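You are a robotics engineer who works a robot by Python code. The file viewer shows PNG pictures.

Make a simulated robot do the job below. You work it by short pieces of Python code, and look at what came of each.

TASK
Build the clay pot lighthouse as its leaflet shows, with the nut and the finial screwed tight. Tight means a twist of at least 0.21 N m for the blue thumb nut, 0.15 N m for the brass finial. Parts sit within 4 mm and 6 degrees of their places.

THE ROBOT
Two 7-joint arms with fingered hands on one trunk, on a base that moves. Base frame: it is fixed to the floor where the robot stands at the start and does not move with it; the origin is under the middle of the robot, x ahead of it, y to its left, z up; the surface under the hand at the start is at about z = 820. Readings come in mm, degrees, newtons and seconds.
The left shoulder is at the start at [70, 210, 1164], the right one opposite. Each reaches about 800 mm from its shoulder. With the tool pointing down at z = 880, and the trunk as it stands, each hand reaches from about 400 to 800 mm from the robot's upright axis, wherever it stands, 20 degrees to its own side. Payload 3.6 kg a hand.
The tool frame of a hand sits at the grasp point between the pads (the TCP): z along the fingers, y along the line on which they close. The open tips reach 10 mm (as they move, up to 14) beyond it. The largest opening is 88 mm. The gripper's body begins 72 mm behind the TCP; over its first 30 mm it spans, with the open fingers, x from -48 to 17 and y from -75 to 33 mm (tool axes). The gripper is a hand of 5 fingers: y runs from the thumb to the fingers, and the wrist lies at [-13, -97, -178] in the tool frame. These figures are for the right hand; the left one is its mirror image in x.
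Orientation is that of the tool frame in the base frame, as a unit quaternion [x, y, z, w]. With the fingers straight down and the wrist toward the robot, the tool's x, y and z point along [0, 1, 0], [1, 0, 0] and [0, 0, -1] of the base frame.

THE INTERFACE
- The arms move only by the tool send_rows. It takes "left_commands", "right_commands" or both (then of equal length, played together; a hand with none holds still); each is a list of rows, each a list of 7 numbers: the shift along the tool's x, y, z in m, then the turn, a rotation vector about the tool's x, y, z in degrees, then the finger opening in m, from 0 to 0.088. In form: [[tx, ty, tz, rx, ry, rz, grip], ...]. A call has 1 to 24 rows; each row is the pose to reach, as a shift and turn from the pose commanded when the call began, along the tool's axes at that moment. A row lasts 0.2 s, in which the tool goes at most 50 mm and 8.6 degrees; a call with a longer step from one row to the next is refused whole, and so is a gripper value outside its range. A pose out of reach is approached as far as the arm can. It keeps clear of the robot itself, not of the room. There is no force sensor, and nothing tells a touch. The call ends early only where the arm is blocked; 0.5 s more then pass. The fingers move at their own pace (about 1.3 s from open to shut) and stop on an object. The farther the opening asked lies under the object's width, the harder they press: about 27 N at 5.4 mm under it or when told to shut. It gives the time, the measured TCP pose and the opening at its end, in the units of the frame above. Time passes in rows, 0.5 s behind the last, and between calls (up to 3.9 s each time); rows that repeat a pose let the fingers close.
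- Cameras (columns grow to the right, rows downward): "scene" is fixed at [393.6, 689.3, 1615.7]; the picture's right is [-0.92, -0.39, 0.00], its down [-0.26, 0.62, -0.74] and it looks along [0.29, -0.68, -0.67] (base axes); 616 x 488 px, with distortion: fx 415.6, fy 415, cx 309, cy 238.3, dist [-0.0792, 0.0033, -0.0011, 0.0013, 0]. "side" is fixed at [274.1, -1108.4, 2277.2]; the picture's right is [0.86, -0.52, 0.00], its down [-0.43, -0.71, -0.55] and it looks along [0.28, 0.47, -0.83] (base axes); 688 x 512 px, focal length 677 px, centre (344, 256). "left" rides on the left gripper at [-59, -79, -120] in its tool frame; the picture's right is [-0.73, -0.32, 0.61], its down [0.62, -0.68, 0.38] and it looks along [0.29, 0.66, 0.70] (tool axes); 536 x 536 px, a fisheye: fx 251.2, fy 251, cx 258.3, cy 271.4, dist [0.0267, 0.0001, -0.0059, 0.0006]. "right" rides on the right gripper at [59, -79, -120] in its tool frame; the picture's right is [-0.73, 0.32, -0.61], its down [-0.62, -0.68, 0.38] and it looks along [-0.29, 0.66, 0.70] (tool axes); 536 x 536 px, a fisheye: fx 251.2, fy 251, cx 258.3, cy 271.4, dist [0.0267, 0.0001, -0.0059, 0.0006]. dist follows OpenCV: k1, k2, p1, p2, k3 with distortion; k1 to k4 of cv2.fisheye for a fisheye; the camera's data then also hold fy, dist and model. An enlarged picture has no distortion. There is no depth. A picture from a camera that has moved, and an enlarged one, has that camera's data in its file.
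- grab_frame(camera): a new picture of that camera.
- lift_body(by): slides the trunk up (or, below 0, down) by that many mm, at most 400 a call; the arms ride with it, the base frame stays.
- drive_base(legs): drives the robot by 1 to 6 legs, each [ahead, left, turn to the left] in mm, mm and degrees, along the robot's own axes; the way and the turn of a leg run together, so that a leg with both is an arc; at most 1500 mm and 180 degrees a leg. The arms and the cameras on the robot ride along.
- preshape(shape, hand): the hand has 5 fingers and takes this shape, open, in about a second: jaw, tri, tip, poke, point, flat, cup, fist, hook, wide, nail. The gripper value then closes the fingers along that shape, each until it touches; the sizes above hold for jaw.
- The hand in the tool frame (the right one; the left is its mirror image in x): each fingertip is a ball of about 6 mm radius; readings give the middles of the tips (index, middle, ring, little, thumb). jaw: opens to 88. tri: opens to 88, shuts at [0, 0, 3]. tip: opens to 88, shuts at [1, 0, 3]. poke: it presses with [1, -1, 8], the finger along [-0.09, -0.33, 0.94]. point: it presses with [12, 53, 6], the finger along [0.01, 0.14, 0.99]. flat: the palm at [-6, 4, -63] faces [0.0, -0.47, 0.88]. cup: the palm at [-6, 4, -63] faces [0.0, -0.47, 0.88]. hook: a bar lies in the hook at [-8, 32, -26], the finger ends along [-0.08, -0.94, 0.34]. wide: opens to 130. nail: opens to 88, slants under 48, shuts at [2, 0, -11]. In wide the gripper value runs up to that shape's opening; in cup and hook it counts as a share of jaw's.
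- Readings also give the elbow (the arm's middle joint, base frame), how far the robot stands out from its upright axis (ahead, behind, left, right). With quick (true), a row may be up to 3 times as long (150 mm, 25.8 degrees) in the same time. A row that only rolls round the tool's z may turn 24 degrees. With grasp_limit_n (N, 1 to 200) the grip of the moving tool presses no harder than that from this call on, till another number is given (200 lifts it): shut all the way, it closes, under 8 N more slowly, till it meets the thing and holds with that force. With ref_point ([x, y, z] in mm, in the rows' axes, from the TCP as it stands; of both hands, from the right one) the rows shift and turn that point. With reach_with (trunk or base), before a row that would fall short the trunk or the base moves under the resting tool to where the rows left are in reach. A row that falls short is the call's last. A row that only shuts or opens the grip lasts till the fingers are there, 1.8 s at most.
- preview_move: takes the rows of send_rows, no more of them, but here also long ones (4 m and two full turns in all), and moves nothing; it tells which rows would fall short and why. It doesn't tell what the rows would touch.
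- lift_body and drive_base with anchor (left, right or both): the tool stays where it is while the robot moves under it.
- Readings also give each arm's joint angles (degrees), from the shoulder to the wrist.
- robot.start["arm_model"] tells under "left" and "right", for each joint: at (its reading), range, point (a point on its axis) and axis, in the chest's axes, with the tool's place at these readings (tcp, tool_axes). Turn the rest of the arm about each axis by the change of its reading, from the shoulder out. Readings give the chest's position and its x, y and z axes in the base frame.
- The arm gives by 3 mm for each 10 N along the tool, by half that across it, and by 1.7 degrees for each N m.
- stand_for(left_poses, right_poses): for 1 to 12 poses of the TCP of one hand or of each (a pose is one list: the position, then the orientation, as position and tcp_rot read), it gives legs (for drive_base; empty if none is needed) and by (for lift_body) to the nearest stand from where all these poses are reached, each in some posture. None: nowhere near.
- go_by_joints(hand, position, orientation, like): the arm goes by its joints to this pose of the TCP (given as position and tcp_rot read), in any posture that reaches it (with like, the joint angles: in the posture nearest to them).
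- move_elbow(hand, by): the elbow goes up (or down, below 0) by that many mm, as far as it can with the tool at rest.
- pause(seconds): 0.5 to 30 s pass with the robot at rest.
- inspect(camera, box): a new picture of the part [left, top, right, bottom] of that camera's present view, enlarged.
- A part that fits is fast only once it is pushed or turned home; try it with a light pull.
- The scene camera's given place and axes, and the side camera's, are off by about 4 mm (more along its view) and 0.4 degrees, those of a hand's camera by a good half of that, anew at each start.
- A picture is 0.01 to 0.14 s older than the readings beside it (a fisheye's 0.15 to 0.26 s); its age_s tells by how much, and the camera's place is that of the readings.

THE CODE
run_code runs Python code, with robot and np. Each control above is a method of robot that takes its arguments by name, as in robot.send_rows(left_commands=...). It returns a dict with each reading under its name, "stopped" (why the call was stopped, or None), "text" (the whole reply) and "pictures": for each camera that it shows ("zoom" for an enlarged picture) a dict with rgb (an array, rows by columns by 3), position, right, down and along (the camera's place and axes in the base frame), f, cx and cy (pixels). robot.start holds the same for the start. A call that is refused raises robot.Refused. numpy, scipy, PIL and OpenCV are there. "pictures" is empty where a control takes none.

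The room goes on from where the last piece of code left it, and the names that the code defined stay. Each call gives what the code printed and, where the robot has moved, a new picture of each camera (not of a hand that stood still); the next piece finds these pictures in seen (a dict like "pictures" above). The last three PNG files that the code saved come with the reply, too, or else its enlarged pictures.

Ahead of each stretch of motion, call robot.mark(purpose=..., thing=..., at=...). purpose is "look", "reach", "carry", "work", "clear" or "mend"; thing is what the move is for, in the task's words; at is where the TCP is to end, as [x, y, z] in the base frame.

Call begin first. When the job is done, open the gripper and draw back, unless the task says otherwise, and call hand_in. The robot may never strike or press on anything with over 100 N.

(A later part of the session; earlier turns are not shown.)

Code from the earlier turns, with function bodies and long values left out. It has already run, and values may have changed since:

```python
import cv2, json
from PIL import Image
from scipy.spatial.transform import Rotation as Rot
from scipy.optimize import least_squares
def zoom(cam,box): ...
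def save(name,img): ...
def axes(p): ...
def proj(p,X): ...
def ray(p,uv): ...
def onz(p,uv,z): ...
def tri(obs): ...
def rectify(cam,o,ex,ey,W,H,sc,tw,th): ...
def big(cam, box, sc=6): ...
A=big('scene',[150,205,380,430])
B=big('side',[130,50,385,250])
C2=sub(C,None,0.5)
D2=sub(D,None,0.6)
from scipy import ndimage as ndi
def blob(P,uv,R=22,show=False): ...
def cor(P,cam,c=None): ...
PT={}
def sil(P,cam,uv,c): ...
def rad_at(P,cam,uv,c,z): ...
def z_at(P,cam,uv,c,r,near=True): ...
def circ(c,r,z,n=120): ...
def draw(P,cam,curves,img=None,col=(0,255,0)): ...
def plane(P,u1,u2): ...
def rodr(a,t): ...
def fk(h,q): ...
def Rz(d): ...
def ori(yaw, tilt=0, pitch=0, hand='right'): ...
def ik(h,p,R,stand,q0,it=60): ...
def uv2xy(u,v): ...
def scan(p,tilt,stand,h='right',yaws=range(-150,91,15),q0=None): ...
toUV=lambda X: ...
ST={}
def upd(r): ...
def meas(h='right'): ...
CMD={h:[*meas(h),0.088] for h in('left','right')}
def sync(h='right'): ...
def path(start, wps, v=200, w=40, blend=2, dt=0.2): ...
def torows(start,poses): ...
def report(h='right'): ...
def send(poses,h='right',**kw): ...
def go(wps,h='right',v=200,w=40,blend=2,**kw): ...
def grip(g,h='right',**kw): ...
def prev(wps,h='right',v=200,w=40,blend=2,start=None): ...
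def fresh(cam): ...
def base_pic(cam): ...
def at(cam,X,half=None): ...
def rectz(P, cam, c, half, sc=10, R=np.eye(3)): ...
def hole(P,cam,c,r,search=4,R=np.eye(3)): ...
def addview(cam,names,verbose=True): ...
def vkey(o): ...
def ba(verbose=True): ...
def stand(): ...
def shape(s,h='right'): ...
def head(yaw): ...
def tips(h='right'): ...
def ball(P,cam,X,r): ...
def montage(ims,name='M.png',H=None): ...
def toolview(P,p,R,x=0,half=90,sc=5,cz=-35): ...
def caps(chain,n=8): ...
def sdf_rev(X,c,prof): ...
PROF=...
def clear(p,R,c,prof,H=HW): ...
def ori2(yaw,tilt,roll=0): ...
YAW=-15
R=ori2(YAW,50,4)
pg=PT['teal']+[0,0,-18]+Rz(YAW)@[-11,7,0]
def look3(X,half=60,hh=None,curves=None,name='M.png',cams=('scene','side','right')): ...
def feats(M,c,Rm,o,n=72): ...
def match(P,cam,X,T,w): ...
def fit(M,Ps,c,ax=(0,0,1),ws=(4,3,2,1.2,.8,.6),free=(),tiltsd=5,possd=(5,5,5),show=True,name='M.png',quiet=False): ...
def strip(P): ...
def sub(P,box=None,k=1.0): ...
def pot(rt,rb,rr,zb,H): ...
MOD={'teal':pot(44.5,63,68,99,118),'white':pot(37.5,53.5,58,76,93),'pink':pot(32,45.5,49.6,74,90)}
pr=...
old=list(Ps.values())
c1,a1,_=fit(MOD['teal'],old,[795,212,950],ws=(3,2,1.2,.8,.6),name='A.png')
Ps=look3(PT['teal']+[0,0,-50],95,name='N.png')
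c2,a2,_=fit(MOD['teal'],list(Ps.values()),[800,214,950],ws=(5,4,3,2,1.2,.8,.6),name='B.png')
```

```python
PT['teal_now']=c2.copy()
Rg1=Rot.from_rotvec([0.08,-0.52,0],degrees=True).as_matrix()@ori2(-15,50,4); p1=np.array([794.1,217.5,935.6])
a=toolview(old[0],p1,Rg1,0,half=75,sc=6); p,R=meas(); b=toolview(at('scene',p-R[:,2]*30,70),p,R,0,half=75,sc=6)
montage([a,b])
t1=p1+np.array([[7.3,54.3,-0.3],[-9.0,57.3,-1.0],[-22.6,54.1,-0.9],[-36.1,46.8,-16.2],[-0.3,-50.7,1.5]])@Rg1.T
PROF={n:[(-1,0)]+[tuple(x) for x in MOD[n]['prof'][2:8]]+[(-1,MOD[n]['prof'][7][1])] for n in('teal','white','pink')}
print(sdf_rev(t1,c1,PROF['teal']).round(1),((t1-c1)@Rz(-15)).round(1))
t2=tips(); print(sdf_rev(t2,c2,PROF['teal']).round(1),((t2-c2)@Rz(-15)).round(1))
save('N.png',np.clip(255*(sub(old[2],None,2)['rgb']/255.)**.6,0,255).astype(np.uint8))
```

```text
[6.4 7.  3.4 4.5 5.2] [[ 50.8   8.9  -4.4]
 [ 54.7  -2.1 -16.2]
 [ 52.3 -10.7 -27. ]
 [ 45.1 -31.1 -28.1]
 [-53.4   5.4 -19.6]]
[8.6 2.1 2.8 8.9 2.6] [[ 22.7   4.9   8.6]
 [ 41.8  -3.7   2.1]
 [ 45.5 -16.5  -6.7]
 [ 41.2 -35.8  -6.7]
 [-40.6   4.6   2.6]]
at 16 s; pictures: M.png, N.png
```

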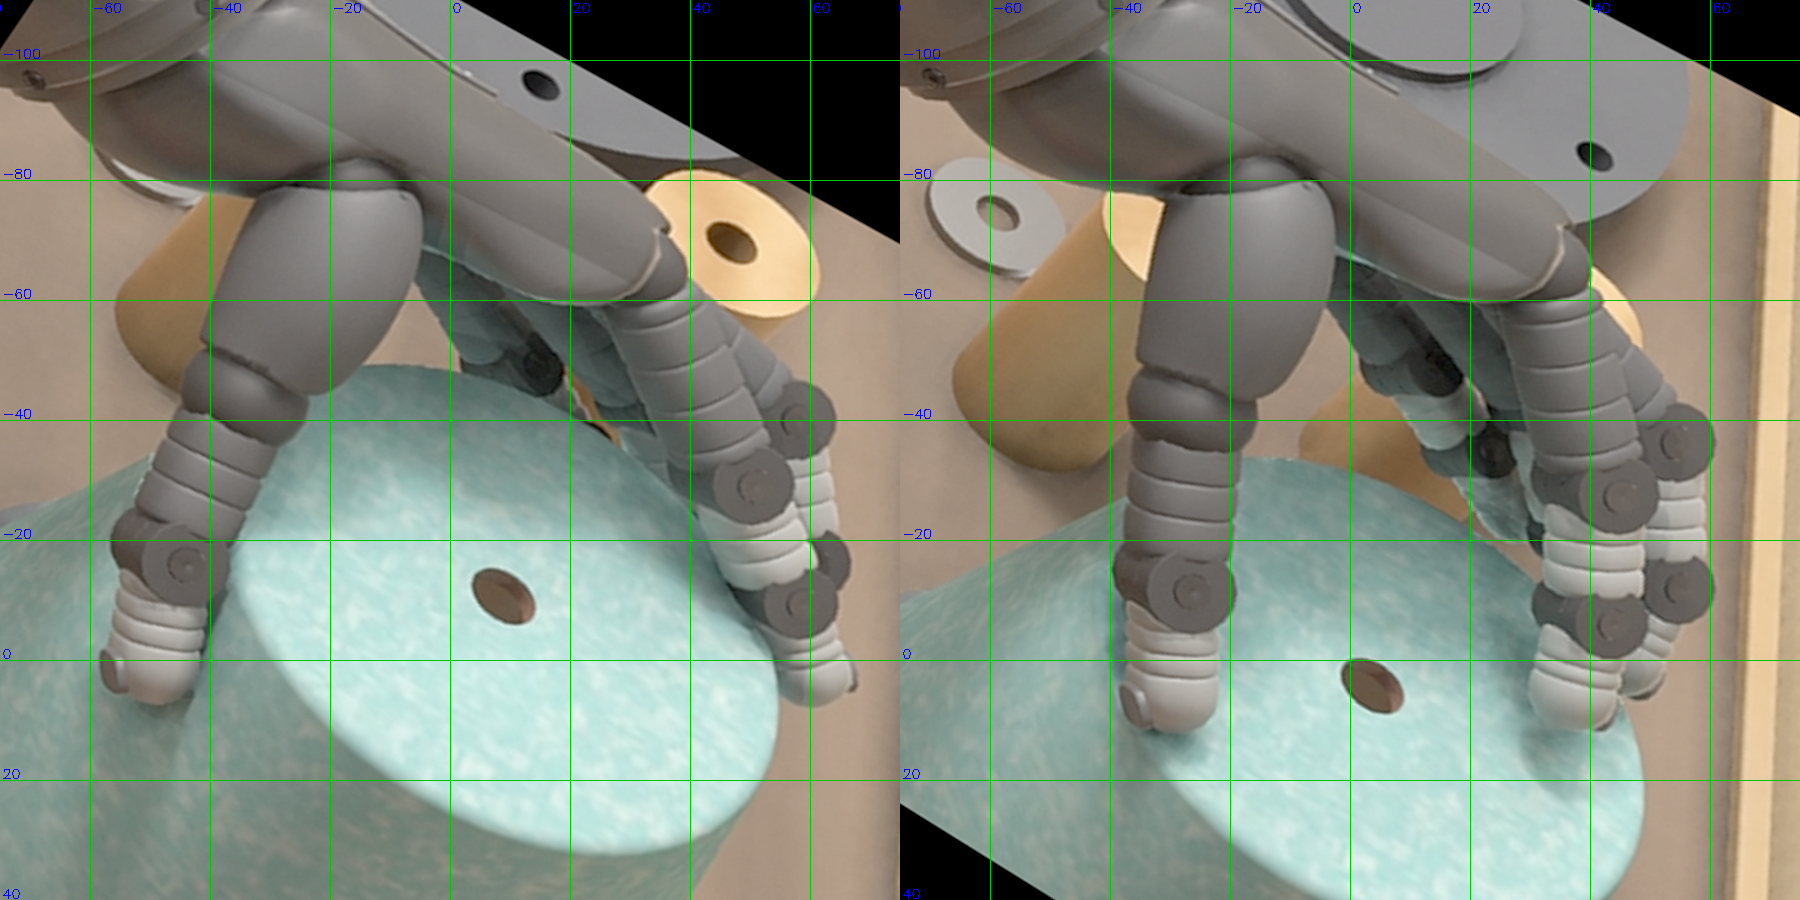

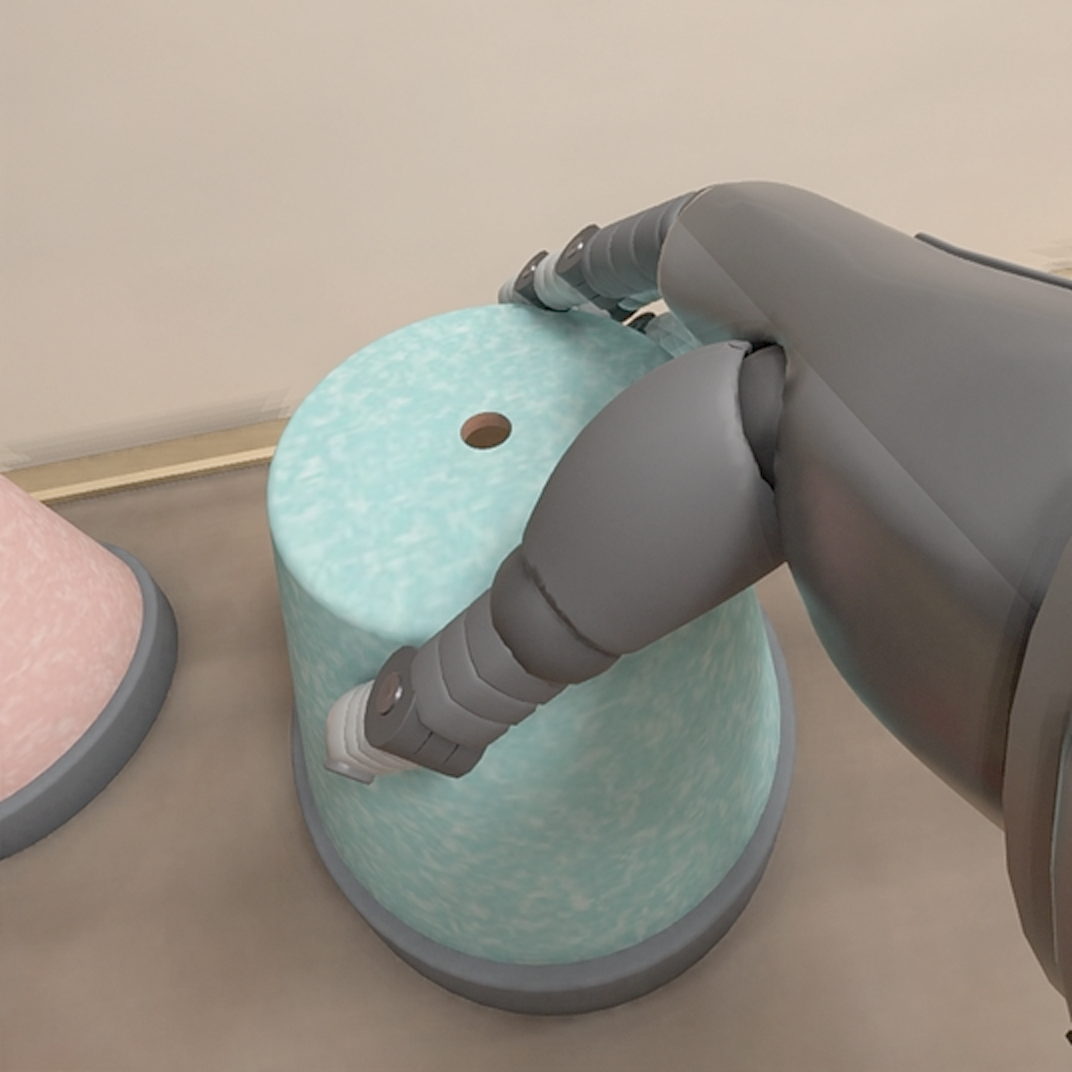

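```python
for zc in (1255,1330,1400):
    st=stand()[:3]+(zc,); print(np.round(st)); print('%-17s'%'', ''.join('%4d'%y for y in range(-150,91,15)))
    for n,p_,tl_ in [('teal',(801,216,938),28),('rod hi',(686,-412,1330),28),('rod mid',(686,-412,1130),28),('rod lo',(686,-412,958),28)]: print('%-12s %4d '%(n,tl_),scan(p_,tl_,st))
```

```text
[ 132.  149.   13. 1255.]
                  -150-135-120-105 -90 -75 -60 -45 -30 -15   0  15  30  45  60  75  90
teal           28     .   .   .   .   .   0   3   7  17  30  43  51  43  26   .   .   .
rod hi         28     .   .   .   .   .   .   .   .   .   .   .   .   .   .   .   .   .
rod mid        28     .   .   .   .   2  13  22  27  26  18   5   .   .   .   .   .   .
rod lo         28     .   .   1  11  24  38  40  41  21   1  12   .   .   .   .   .   .
[ 132.  149.   13. 1330.]
                  -150-135-120-105 -90 -75 -60 -45 -30 -15   0  15  30  45  60  75  90
teal           28     .   .   .   .   .   6   6  13  24  37  46  45  32   .   .   .   .
rod hi         28     .   .   .   .   .   .   2   5   3   .   .   .   .   .   .   .   .
rod mid        28     .   .   .   .  11  24  36  43  40  31  14   .   .   .   .   .   .
rod lo         28     0   2   8  16  22  28  37   8   5  22   .   .   .   .   .   .   .
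[ 132.  149.   13. 1400.]
                  -150-135-120-105 -90 -75 -60 -45 -30 -15   0  15  30  45  60  75  90
teal           28     .   .   .   .   .   .   .  25  32  36  37  23   .   .   .   .   .
rod hi         28     .   .   .   .   .   5  13  17  16   9   .   .   .   .   .   .   .
rod mid        28     .   .   .   8  20  35  41  40  34   9  15   .   .   .   .   .   .
rod lo         28     .   7  10  14  18  22  31  24  33   .   .   .   .   .   .   .   .
at 16 s; pictures: none, as the robot has not moved
```

```python
YAW=-15; R=ori(YAW,28); pg=PT['teal_now']+[0,0,-13]+Rz(YAW)@[0,6,0]
robot.mark(purpose='mend',thing='the teal clay pot',at=pg.tolist())
grip(130)
go([(pg+[0,0,16],R,130,60),(pg,R,130,50)],w=25)
grip(82)
print(ST['right_fingertips'])
Ps=look3(PT['teal_now']+[0,0,-45],95,name='N.png')
c2,a2,_=fit(MOD['teal'],list(Ps.values()),PT['teal_now'],ws=(5,4,3,2,1.2,.8,.6),show=False)
t2=tips(); print(sdf_rev(t2,c2,PROF['teal']).round(1),((t2-c2)@Rz(-15)).round(1))
save('M.png',np.clip(255*(sub(at('scene',c2),None,2)['rgb']/255.)**.7,0,255).astype(np.uint8))
```

```text
right t 17.6 pos [796.1 219.8 958.2] err [2.4 1.9 1.2] rot err [-0.13 -0.09  0.08] open 129.8 q [64.0, 34.8, -88.5, 84.9, 6.7, -36.1, 136.4] chest z 1256.9 stopped None
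right t 19.8 pos [803.4 223.6 938.7] err [0.5 1.4 1.3] rot err [-0.12 -0.09 -0.02] open 129.8 q [76.3, 25.1, -99.8, 75.0, 36.2, -48.0, 113.6] chest z 1257.4 stopped None
right t 21.6 pos [803.5 222.7 939.5] err [0.6 0.5 2.1] rot err [-0.05 -0.36 -0.  ] open 87.9 q [76.3, 25.1, -99.7, 75.1, 36.0, -48.0, 113.7] chest z 1257.7 stopped None
[[6.2, 48.5, 2.4], [-9.3, 50.4, 3.2], [-23.1, 49.5, 0.4], [-35.3, 45.0, -13.8], [0.6, -52.3, 1.1]]
fit [801.03 216.32 950.13] axis tilt [ 0.05 -0.1 ] inl [('scene', 161, 163), ('side', 125, 169), ('right', 66, 148)]
[4.8 3.3 3.3 7.7 5.4] [[ 49.2  13.4  -9.5]
 [ 51.2   0.1 -17.5]
 [ 50.3 -13.4 -21.5]
 [ 45.8 -30.8 -14.8]
 [-51.6   7.8 -11.6]]
at 22 s; pictures: scene, right, side, N.png, M.png
```

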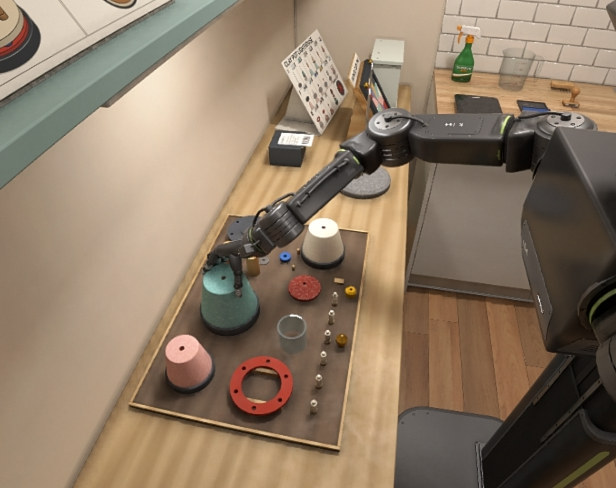

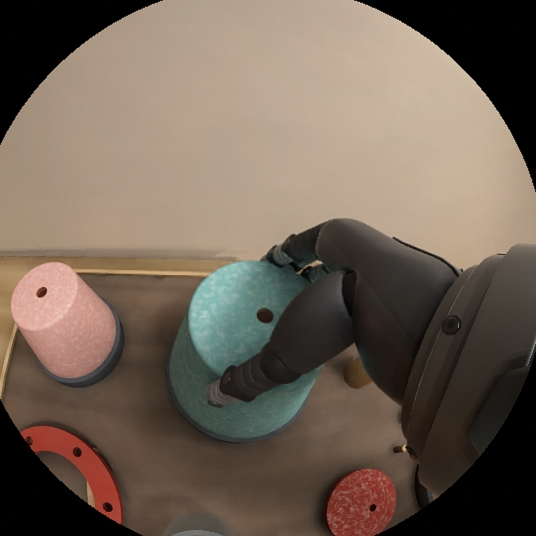

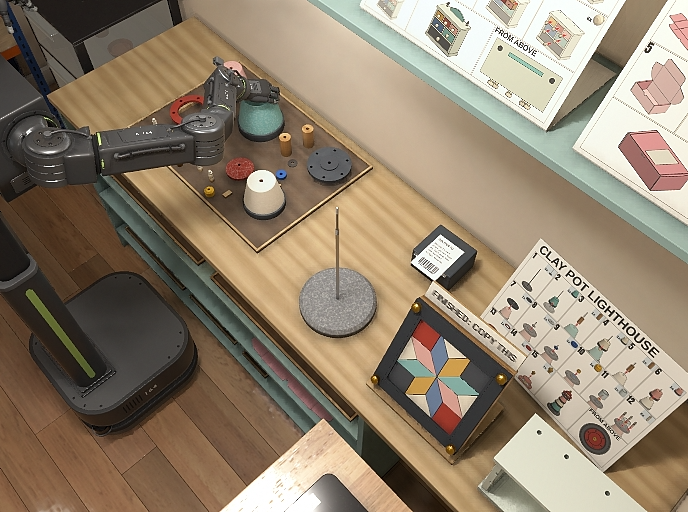

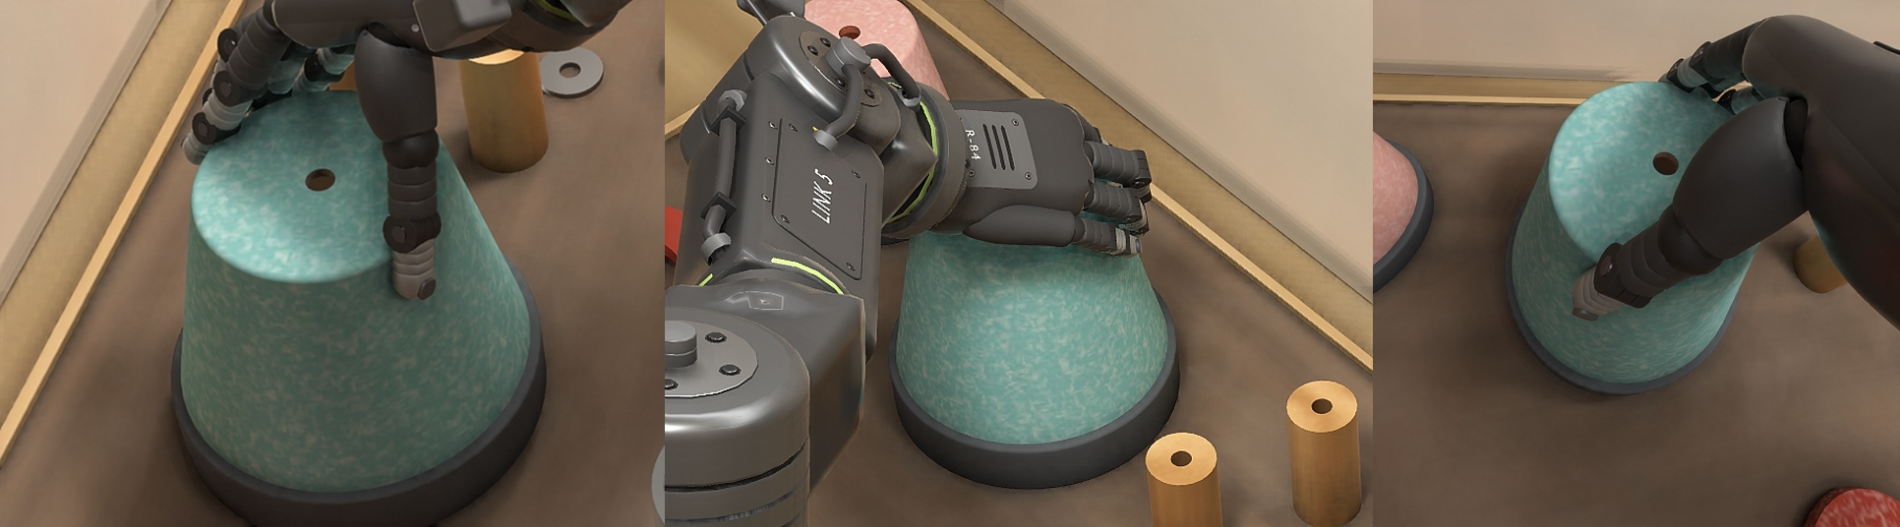

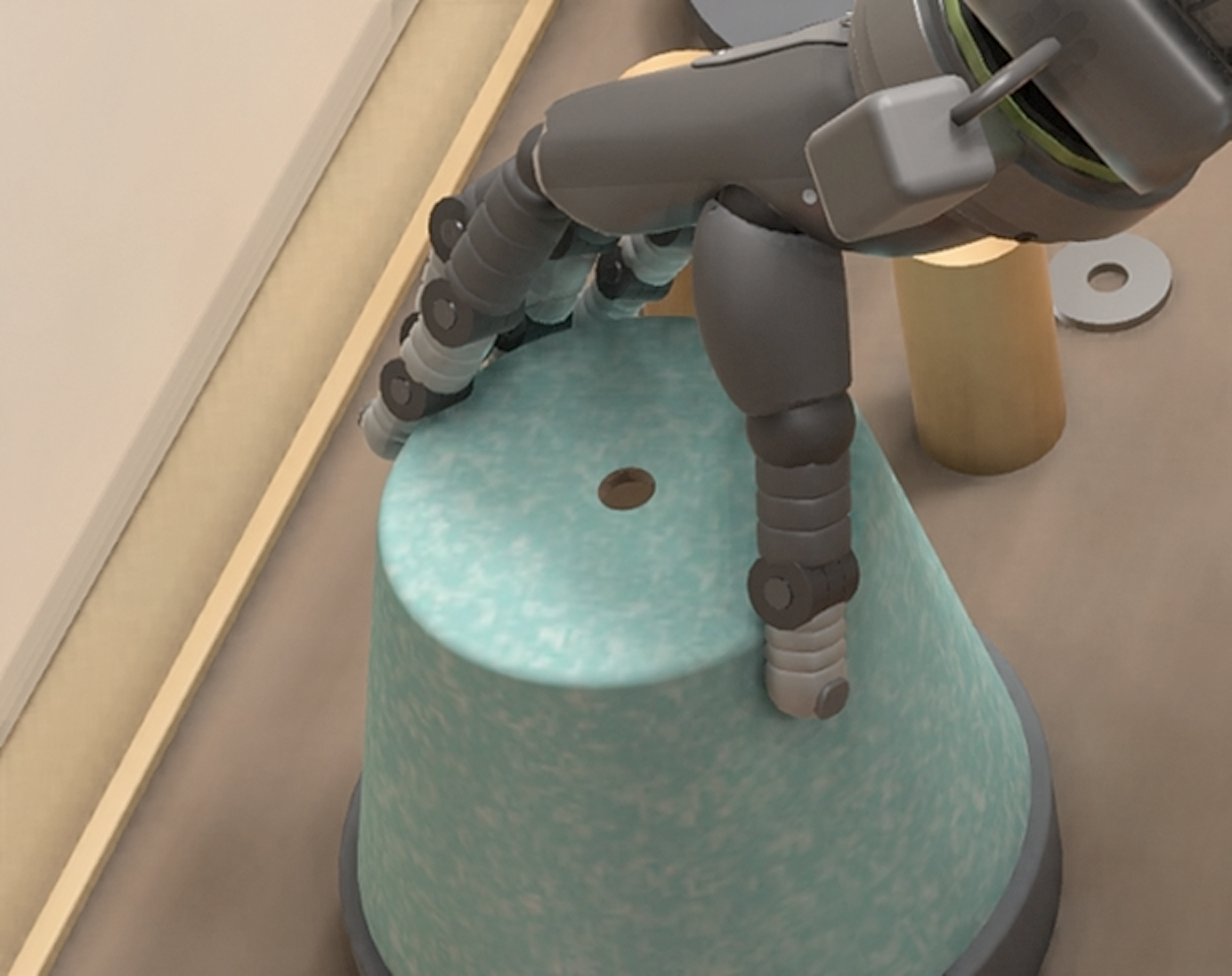

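```python
def inhand(c,a=(0,0,1),h='right'):
    p,R=meas(h); return R.T@(np.array(c)-p),R.T@np.array(a,float)
def fromhand(hd,h='right'):
    p,R=meas(h); return p+R@hd[0],R@hd[1]
def track(n,hd,half=90,dz=-45,cams=('scene','side','right'),ws=(5,4,3,2,1.2,.8,.6),hh=None,**kw):
    c,a=fromhand(hd); Ps=[at(cam,c+a*dz,half if (cam!='right' or hh is None) else hh) for cam in cams]; Ps=[P for P in Ps if P is not None]
    c2,a2,_=fit(MOD[n],Ps,c,a,ws=ws,**kw); new=inhand(c2,a2)
    print('  moved in hand',(c2-c).round(2),'deg',np.degrees((a2-a)[:2]).round(2),'tool',new[0].round(1)); return new
HD=inhand(c2,a2)
robot.mark(purpose='carry',thing='the teal clay pot',at=[686,-412,958])
go([(CMD['right'][0]+[0,0,14],None,None,35)])
print(ST['right_fingertips'])
HD1=track('teal',HD)
```

```text
right t 23.9 pos [803.1 222.4 951.8] err [0.2 0.2 0.4] rot err [-0.12 -0.13  0.14] open 84.1 q [77.4, 26.0, -99.0, 76.7, 37.4, -49.2, 112.6] chest z 1258.5 stopped None
[[5.2, 44.5, 3.4], [-9.1, 47.0, 3.3], [-23.2, 50.2, 1.4], [-36.1, 41.7, -12.7], [0.5, -49.4, 2.1]]
fit [801.23 217.5  950.08] axis tilt [-0.17 -0.14] inl [('scene', 125, 151), ('side', 135, 167), ('right', 92, 146)]
  moved in hand [  0.54   1.47 -12.37] deg [-0.45 -0.11] tool [-5.4 -0.6 -0.9]
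at 24 s; pictures: scene, right, side, M.png
```

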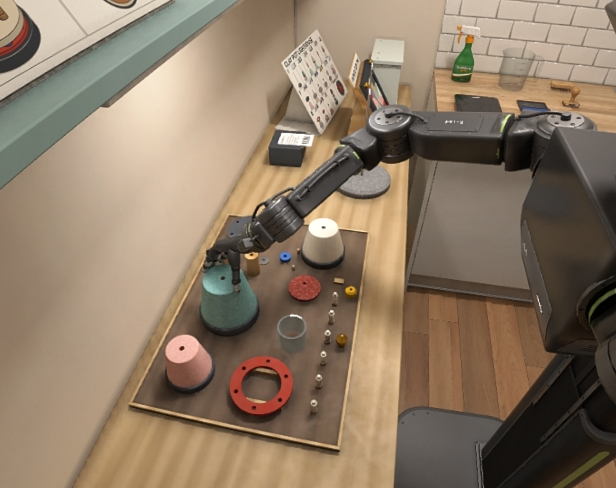

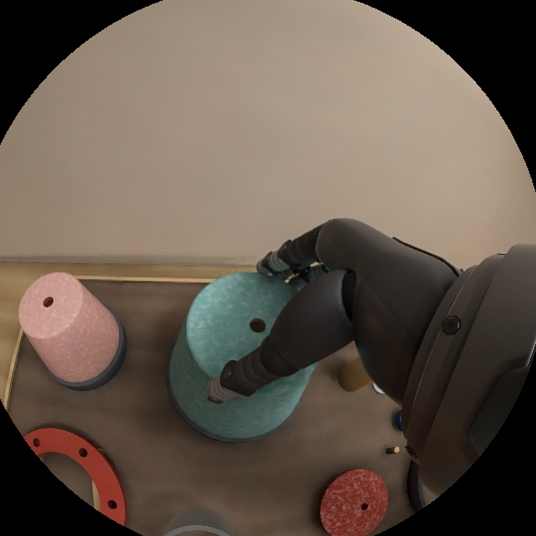

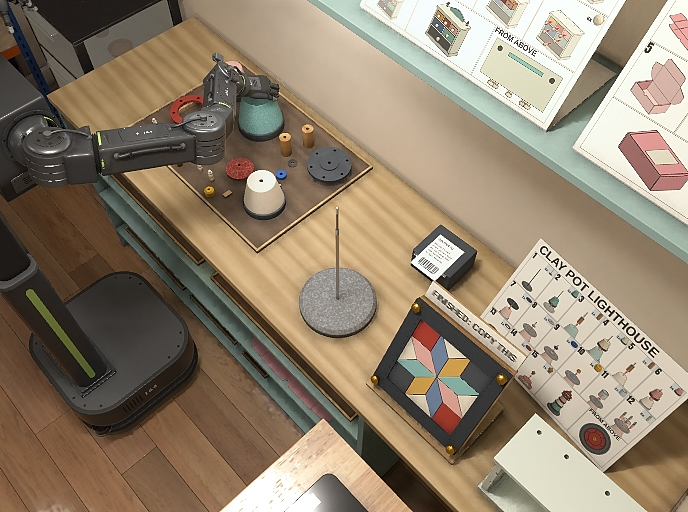

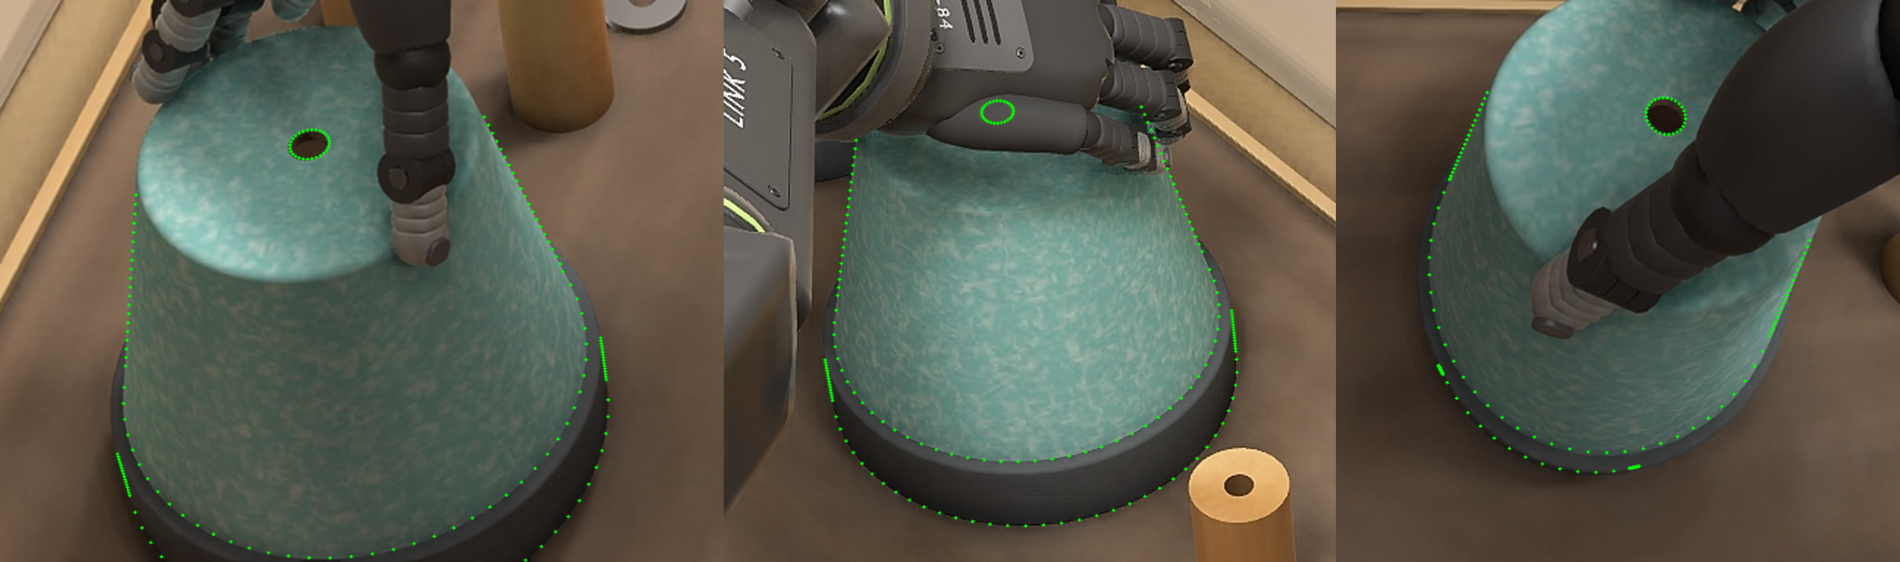

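```python
PT['teal_now']=fromhand(HD1)[0]
R=ori2(YAW,28,2); pg=PT['teal_now']+[0,0,-17]+Rz(YAW)@[0,6,0]
robot.mark(purpose='mend',thing='the teal clay pot',at=pg.tolist())
go([(CMD['right'][0]+[0,0,-2],R,112,20),(pg,R,112,40)],w=25)
grip(0)
print(ST['right_fingertips'])
HD=track('teal',inhand(PT['teal_now']),show=False)
go([(CMD['right'][0]+[0,0,4],None,None,10)])
print(ST['right_fingertips'])
HD1=track('teal',inhand(PT['teal_now']))
```

```text
right t 25.6 pos [803.6 222.8 932.3] err [ 0.8 -0.5 -0.8] rot err [-0.2  -0.12  0.06] open 116.8 q [74.8, 25.0, -99.2, 75.4, 31.6, -48.6, 115.6] chest z 1258.5 stopped None
right t 27.2 pos [802.4 222.6 934.5] err [-0.4 -0.7  1.4] rot err [ 0.05 -0.14  0.32] open 90.1 q [74.9, 25.1, -99.2, 75.6, 31.7, -48.5, 115.4] chest z 1259.3 stopped None
[[5.3, 50.4, 1.7], [-9.0, 48.5, 3.8], [-22.3, 46.6, 0.0], [-36.1, 42.2, -12.9], [1.3, -51.3, -0.6]]
fit [801.23 217.5  950.08] axis tilt [0. 0.] inl [('scene', 31, 161), ('side', 32, 167), ('right', 23, 141)]
  moved in hand [0. 0. 0.] deg [0. 0.] tool [  2.7   0.7 -16.2]
right t 28.4 pos [803.9 223.2 937.4] err [ 1.1 -0.1  0.3] rot err [-0.32 -0.5  -0.04] open 82.5 q [75.9, 25.1, -100.6, 75.9, 31.7, -48.4, 116.8] chest z 1258.4 stopped None
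[[5.7, 50.2, 2.3], [-10.1, 50.4, 3.2], [-24.4, 47.9, 0.5], [-36.1, 42.2, -12.9], [0.3, -49.8, 1.4]]
fit [801.23 217.5  950.08] axis tilt [-0. -0.] inl [('scene', 19, 161), ('side', 31, 166), ('right', 35, 148)]
  moved in hand [0. 0. 0.] deg [-0. -0.] tool [  0.4  -0.5 -14.1]
at 28 s; pictures: scene, right, side, M.png
```

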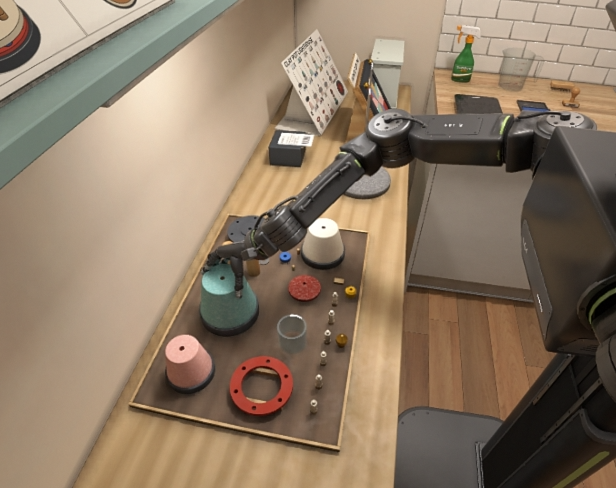

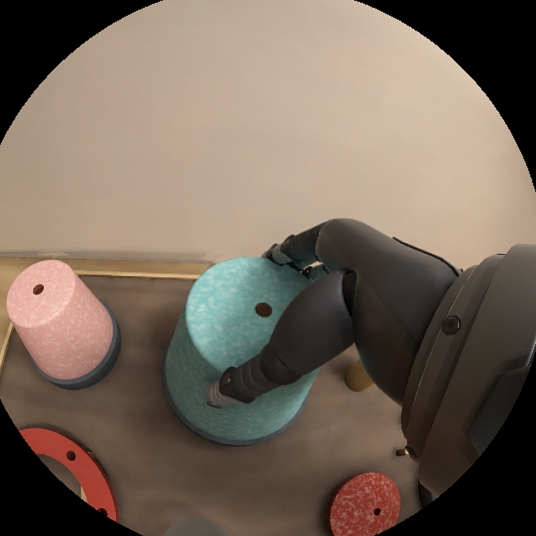

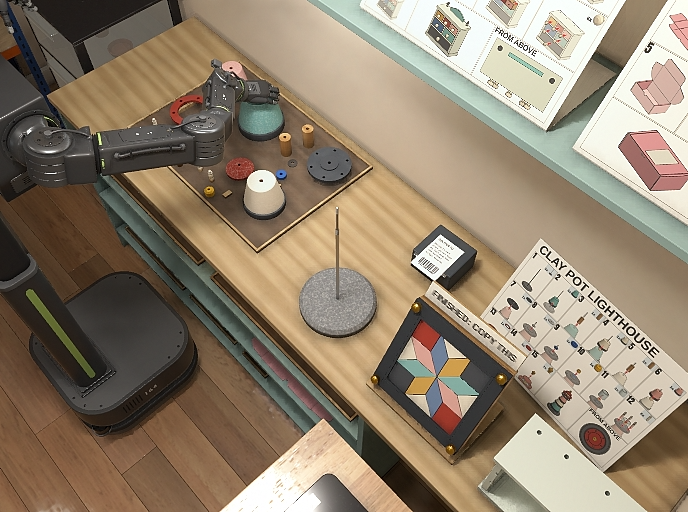

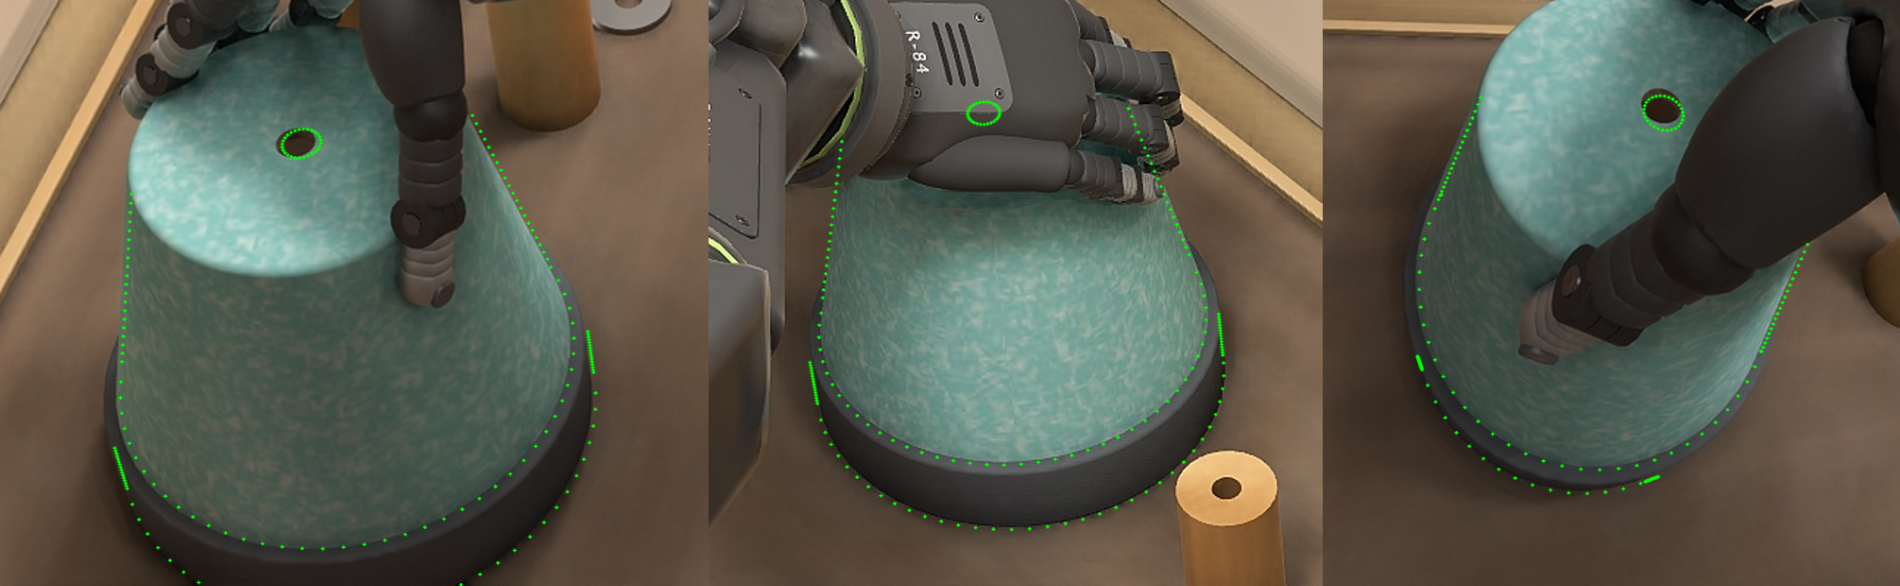

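```python
import scipy.optimize as so
def least_squares(f,x0,**kw):
    x0=np.array(x0,float); s=so.least_squares(lambda d:f(x0+d),np.zeros(len(x0)),**kw); s.x=x0+s.x; return s
HD1=track('teal',inhand(PT['teal_now']))
c2=fromhand(HD1)[0]; t2=tips(); print(sdf_rev(t2,c2,PROF['teal']).round(1),((t2-c2)@Rz(-15)).round(1))
```

```text
fit [802.66 218.01 950.39] axis tilt [ 0.37 -0.11] inl [('scene', 157, 161), ('side', 125, 168), ('right', 81, 149)]
  moved in hand [1.43 0.52 0.31] deg [ 0.37 -0.11] tool [  1.3   0.7 -14. ]
[4.9 2.5 1.8 5.6 2.6] [[ 50.   11.4 -10.1]
 [ 50.5  -2.1 -18.3]
 [ 48.2 -16.  -22.7]
 [ 42.2 -32.6 -16.5]
 [-49.8   6.3 -16.3]]
at 28 s; pictures: M.png
```

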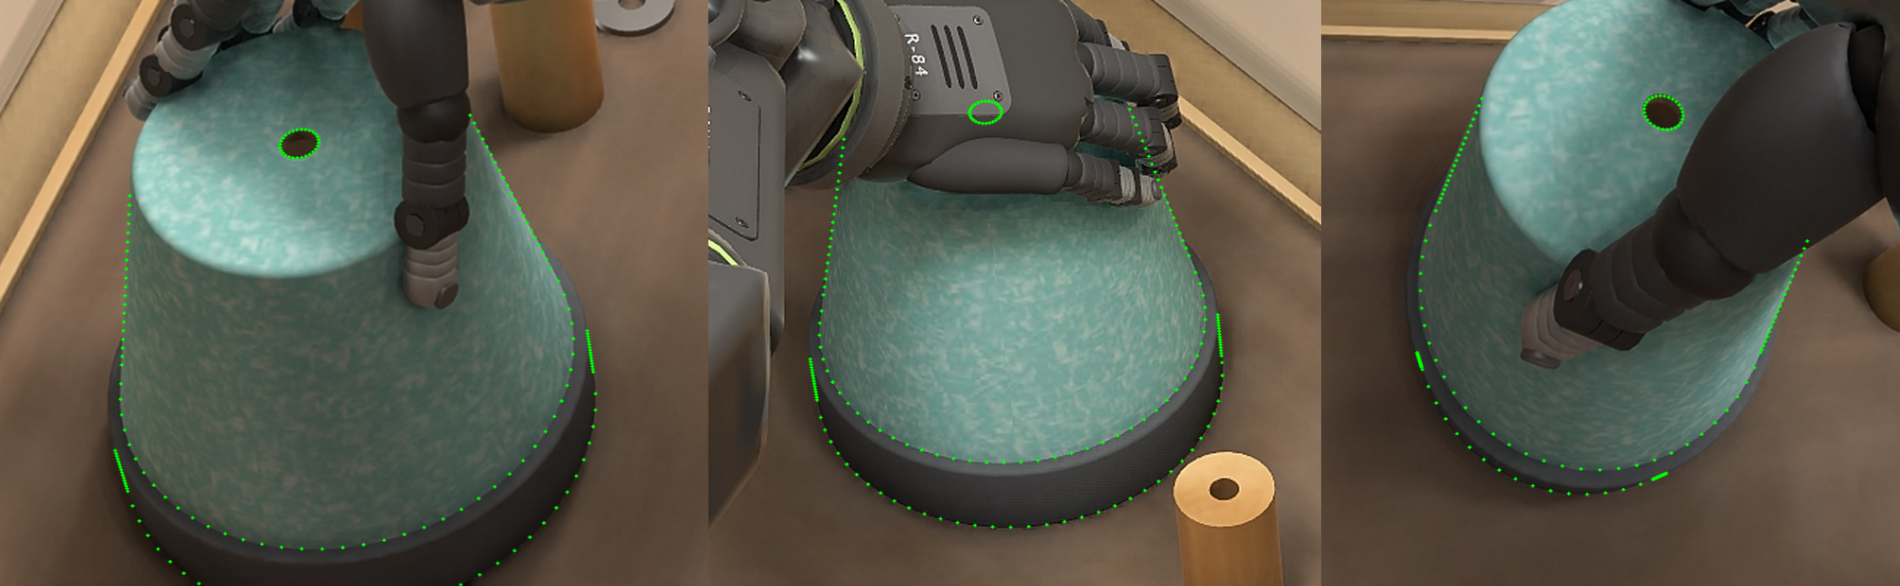

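```python
robot.mark(purpose='carry',thing='the teal clay pot',at=[686,-412,958])
go([(CMD['right'][0]+[0,0,6],None,None,10)])
print(ST['right_fingertips'])
HD2=track('teal',HD1)
c2=fromhand(HD2)[0]; t2=tips(); print(sdf_rev(t2,c2,PROF['teal']).round(1),((t2-c2)@Rz(-15)).round(1))
```

```text
right t 29.7 pos [804.1 223.6 940.8] err [ 1.3  0.3 -2.3] rot err [-0.2  -0.12  0.06] open 81.4 q [76.5, 25.3, -100.4, 76.5, 32.8, -48.9, 116.1] chest z 1258.5 stopped None
[[6.2, 49.1, 2.8], [-9.1, 49.4, 4.2], [-22.9, 48.4, 1.4], [-36.1, 42.2, -12.9], [-2.4, -51.1, 0.5]]
fit [801.75 218.61 953.97] axis tilt [0.71 1.16] inl [('scene', 153, 162), ('side', 118, 167), ('right', 105, 147)]
  moved in hand [-1.21  0.23  0.19] deg [-0.04  1.39] tool [  1.4  -0.5 -14.2]
[5.  2.4 2.6 6.3 2.4] [[ 50.   12.3 -10.9]
 [ 50.7  -0.6 -19.3]
 [ 49.8 -14.1 -23.3]
 [ 43.4 -32.5 -17. ]
 [-50.    3.5 -16.7]]
at 30 s; pictures: scene, right, side, M.png
```

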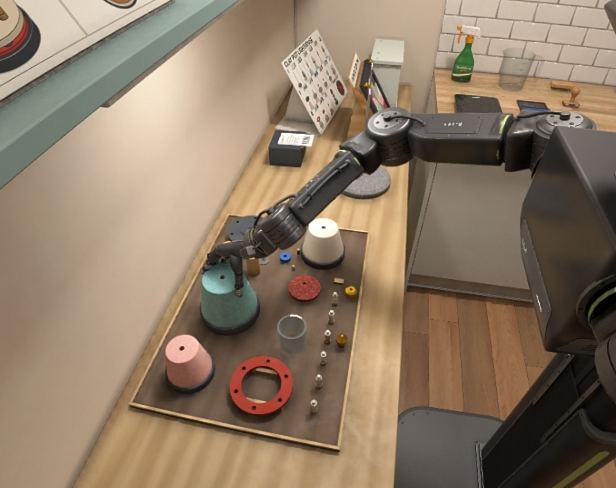

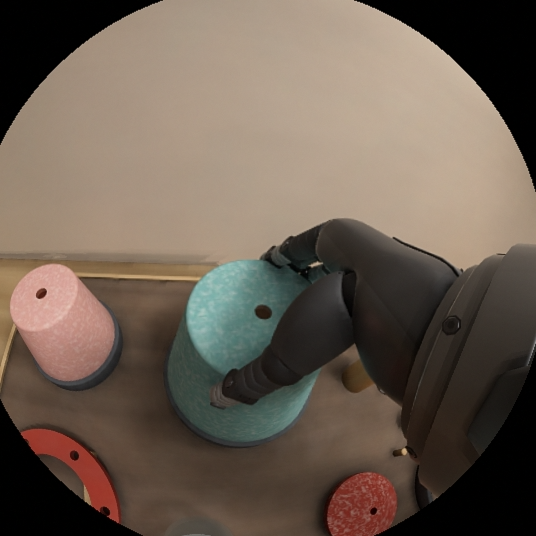

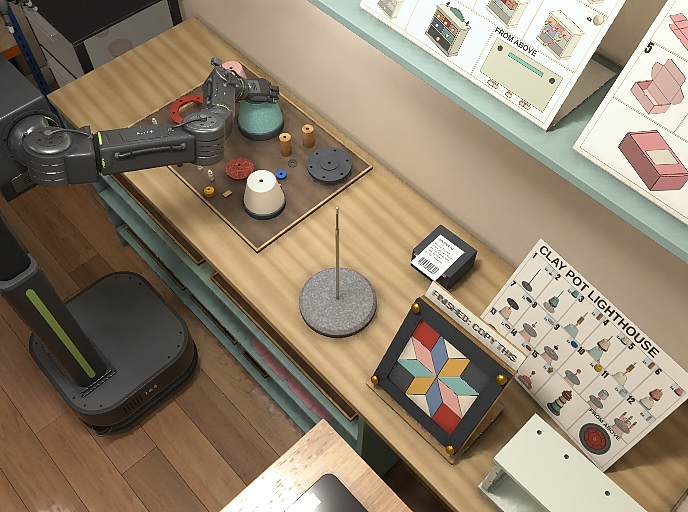

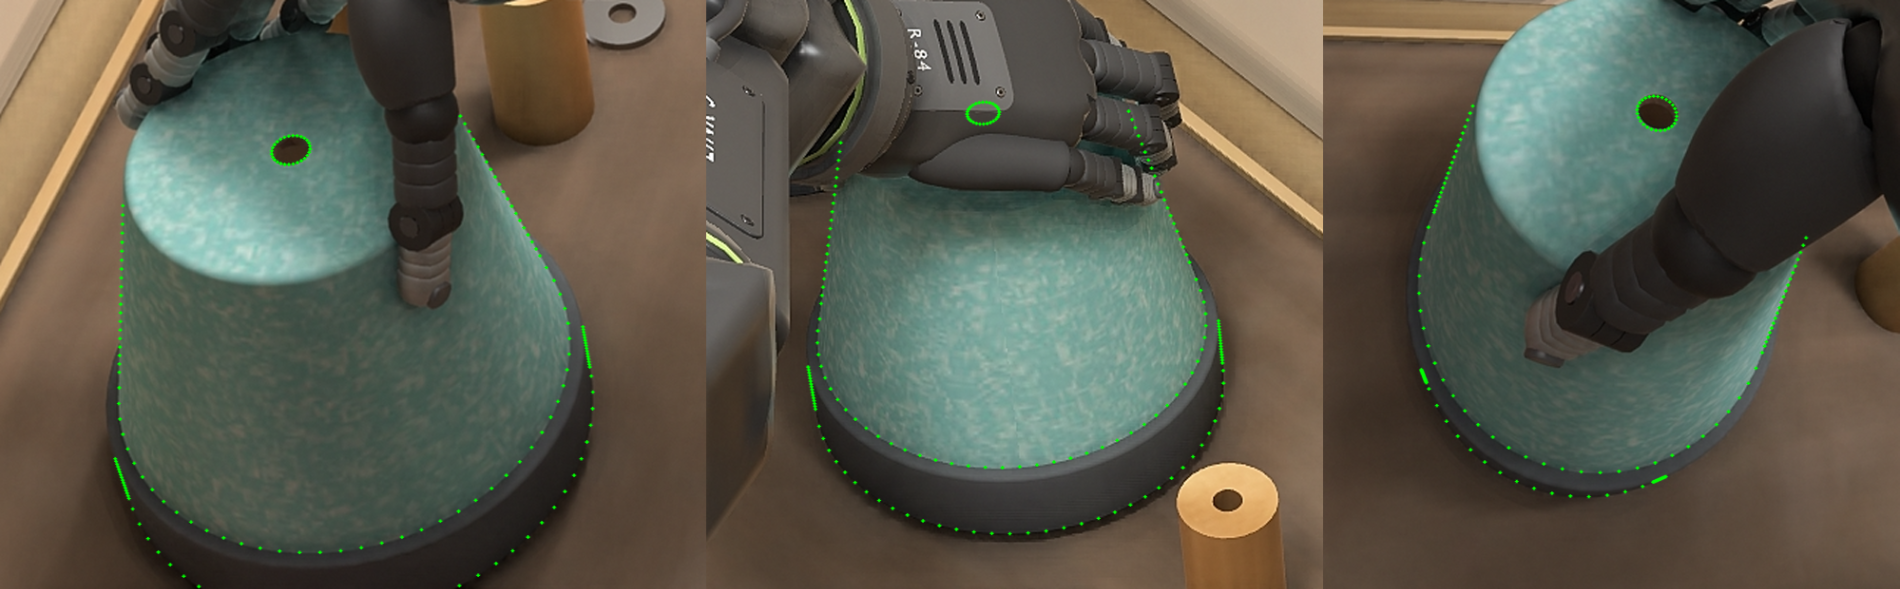

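```python
go([(CMD['right'][0]+[0,0,22],None,None,9)])
print(ST['right_fingertips'])
HD3=track('teal',HD2,show=False)
```

```text
right t 33.1 pos [803.4 224.2 966.2] err [0.6 0.9 1.1] rot err [-0.2  -0.12  0.06] open 80.8 q [78.5, 26.5, -99.2, 79.1, 35.0, -51.2, 114.4] chest z 1258.5 stopped None
[[4.9, 47.2, 3.1], [-9.0, 47.3, 3.7], [-23.2, 45.4, 0.7], [-36.1, 42.2, -12.9], [-0.3, -51.6, 0.5]]
fit [800.76 219.33 975.21] axis tilt [ 0.33 -1.19] inl [('scene', 156, 156), ('side', 122, 166), ('right', 21, 149)]
  moved in hand [-0.29  0.12 -4.17] deg [-0.38 -2.35] tool [ -0.5  -1.  -10.5]
at 33 s; pictures: scene, right, side, 186_zoom.png, 187_zoom.png, 189_zoom.png
```

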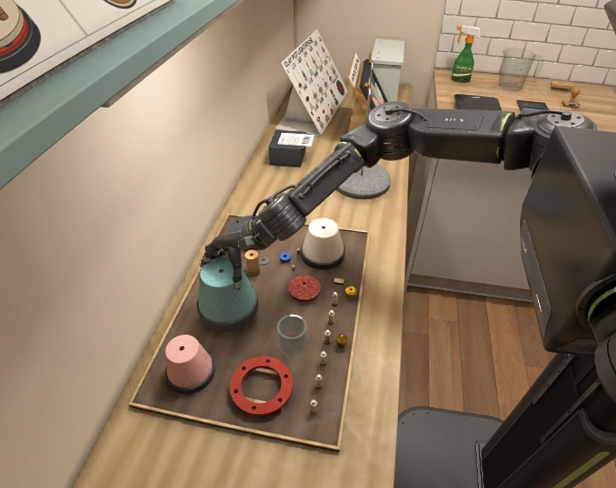

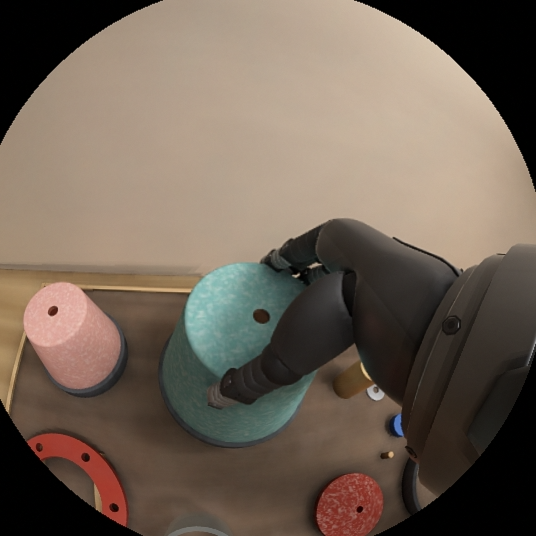

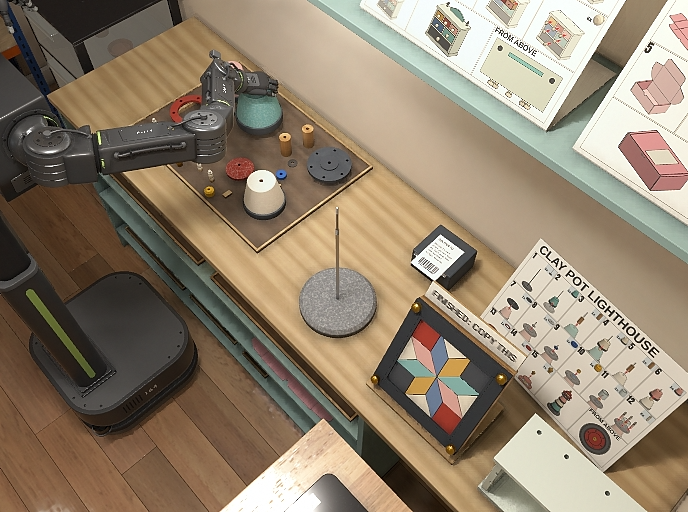

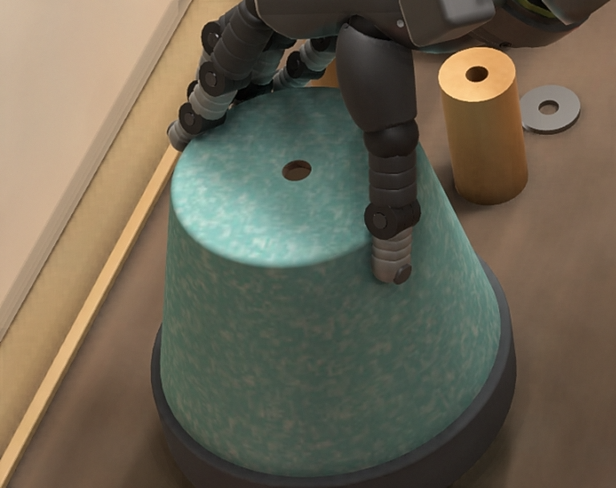

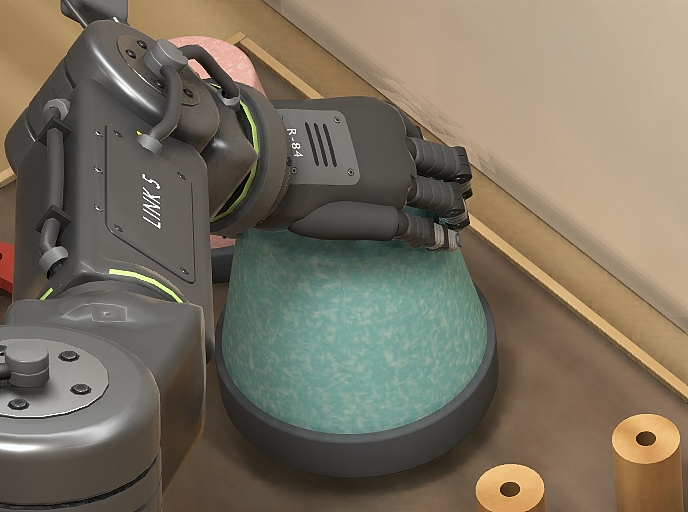

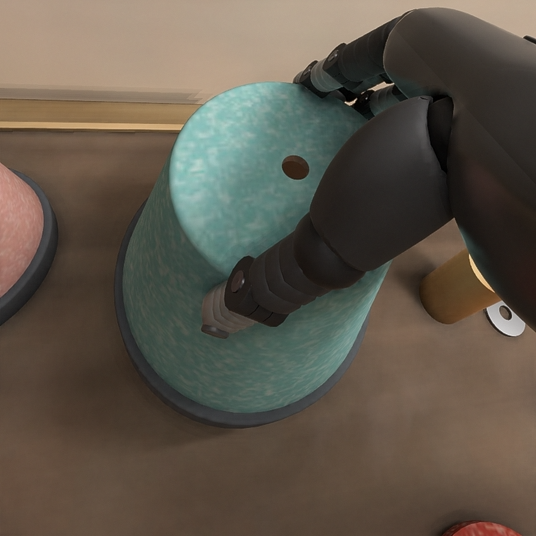

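```python
robot.mark(purpose='mend',thing='the teal clay pot',at=(CMD['right'][0]+[0,0,-25]).tolist())
go([(CMD['right'][0]+[0,0,-24.5],None,None,45)])
print(ST['right_fingertips'])
HD4=track('teal',HD3,show=False)
import os,glob
print(sorted(glob.glob('*zoom*'))[-22:])
im=Image.open(sorted(glob.glob('*zoom*'))[-1]); print(im.info)
```

```text
right t 34.5 pos [802.9 224.5 940.8] err [0.1 1.2 0.2] rot err [-0.13 -0.21  0.05] open 81.3 q [75.6, 25.4, -99.1, 76.6, 32.2, -49.3, 115.4] chest z 1258.5 stopped None
[[4.9, 47.2, 3.1], [-8.5, 48.6, 3.5], [-23.2, 45.4, 0.7], [-36.1, 42.2, -12.9], [1.5, -49.3, 0.9]]
fit [801.25 219.45 951.08] axis tilt [ 0.31 -0.94] inl [('scene', 154, 161), ('side', 123, 169), ('right', 22, 150)]
  moved in hand [ 1.01 -0.17  1.29] deg [0.07 0.32] tool [  0.1   0.1 -11.6]
[]
Traceback (most recent call last):
  File "code36", line 8, in <module>
    im=Image.open(sorted(glob.glob('*zoom*'))[-1]); print(im.info)
                  ~~~~~~~~~~~~~~~~~~~~~~~~~~~^^^^
IndexError: list index out of range
at 35 s; pictures: scene, right, side, 192_zoom.png, 193_zoom.png, 195_zoom.png
```

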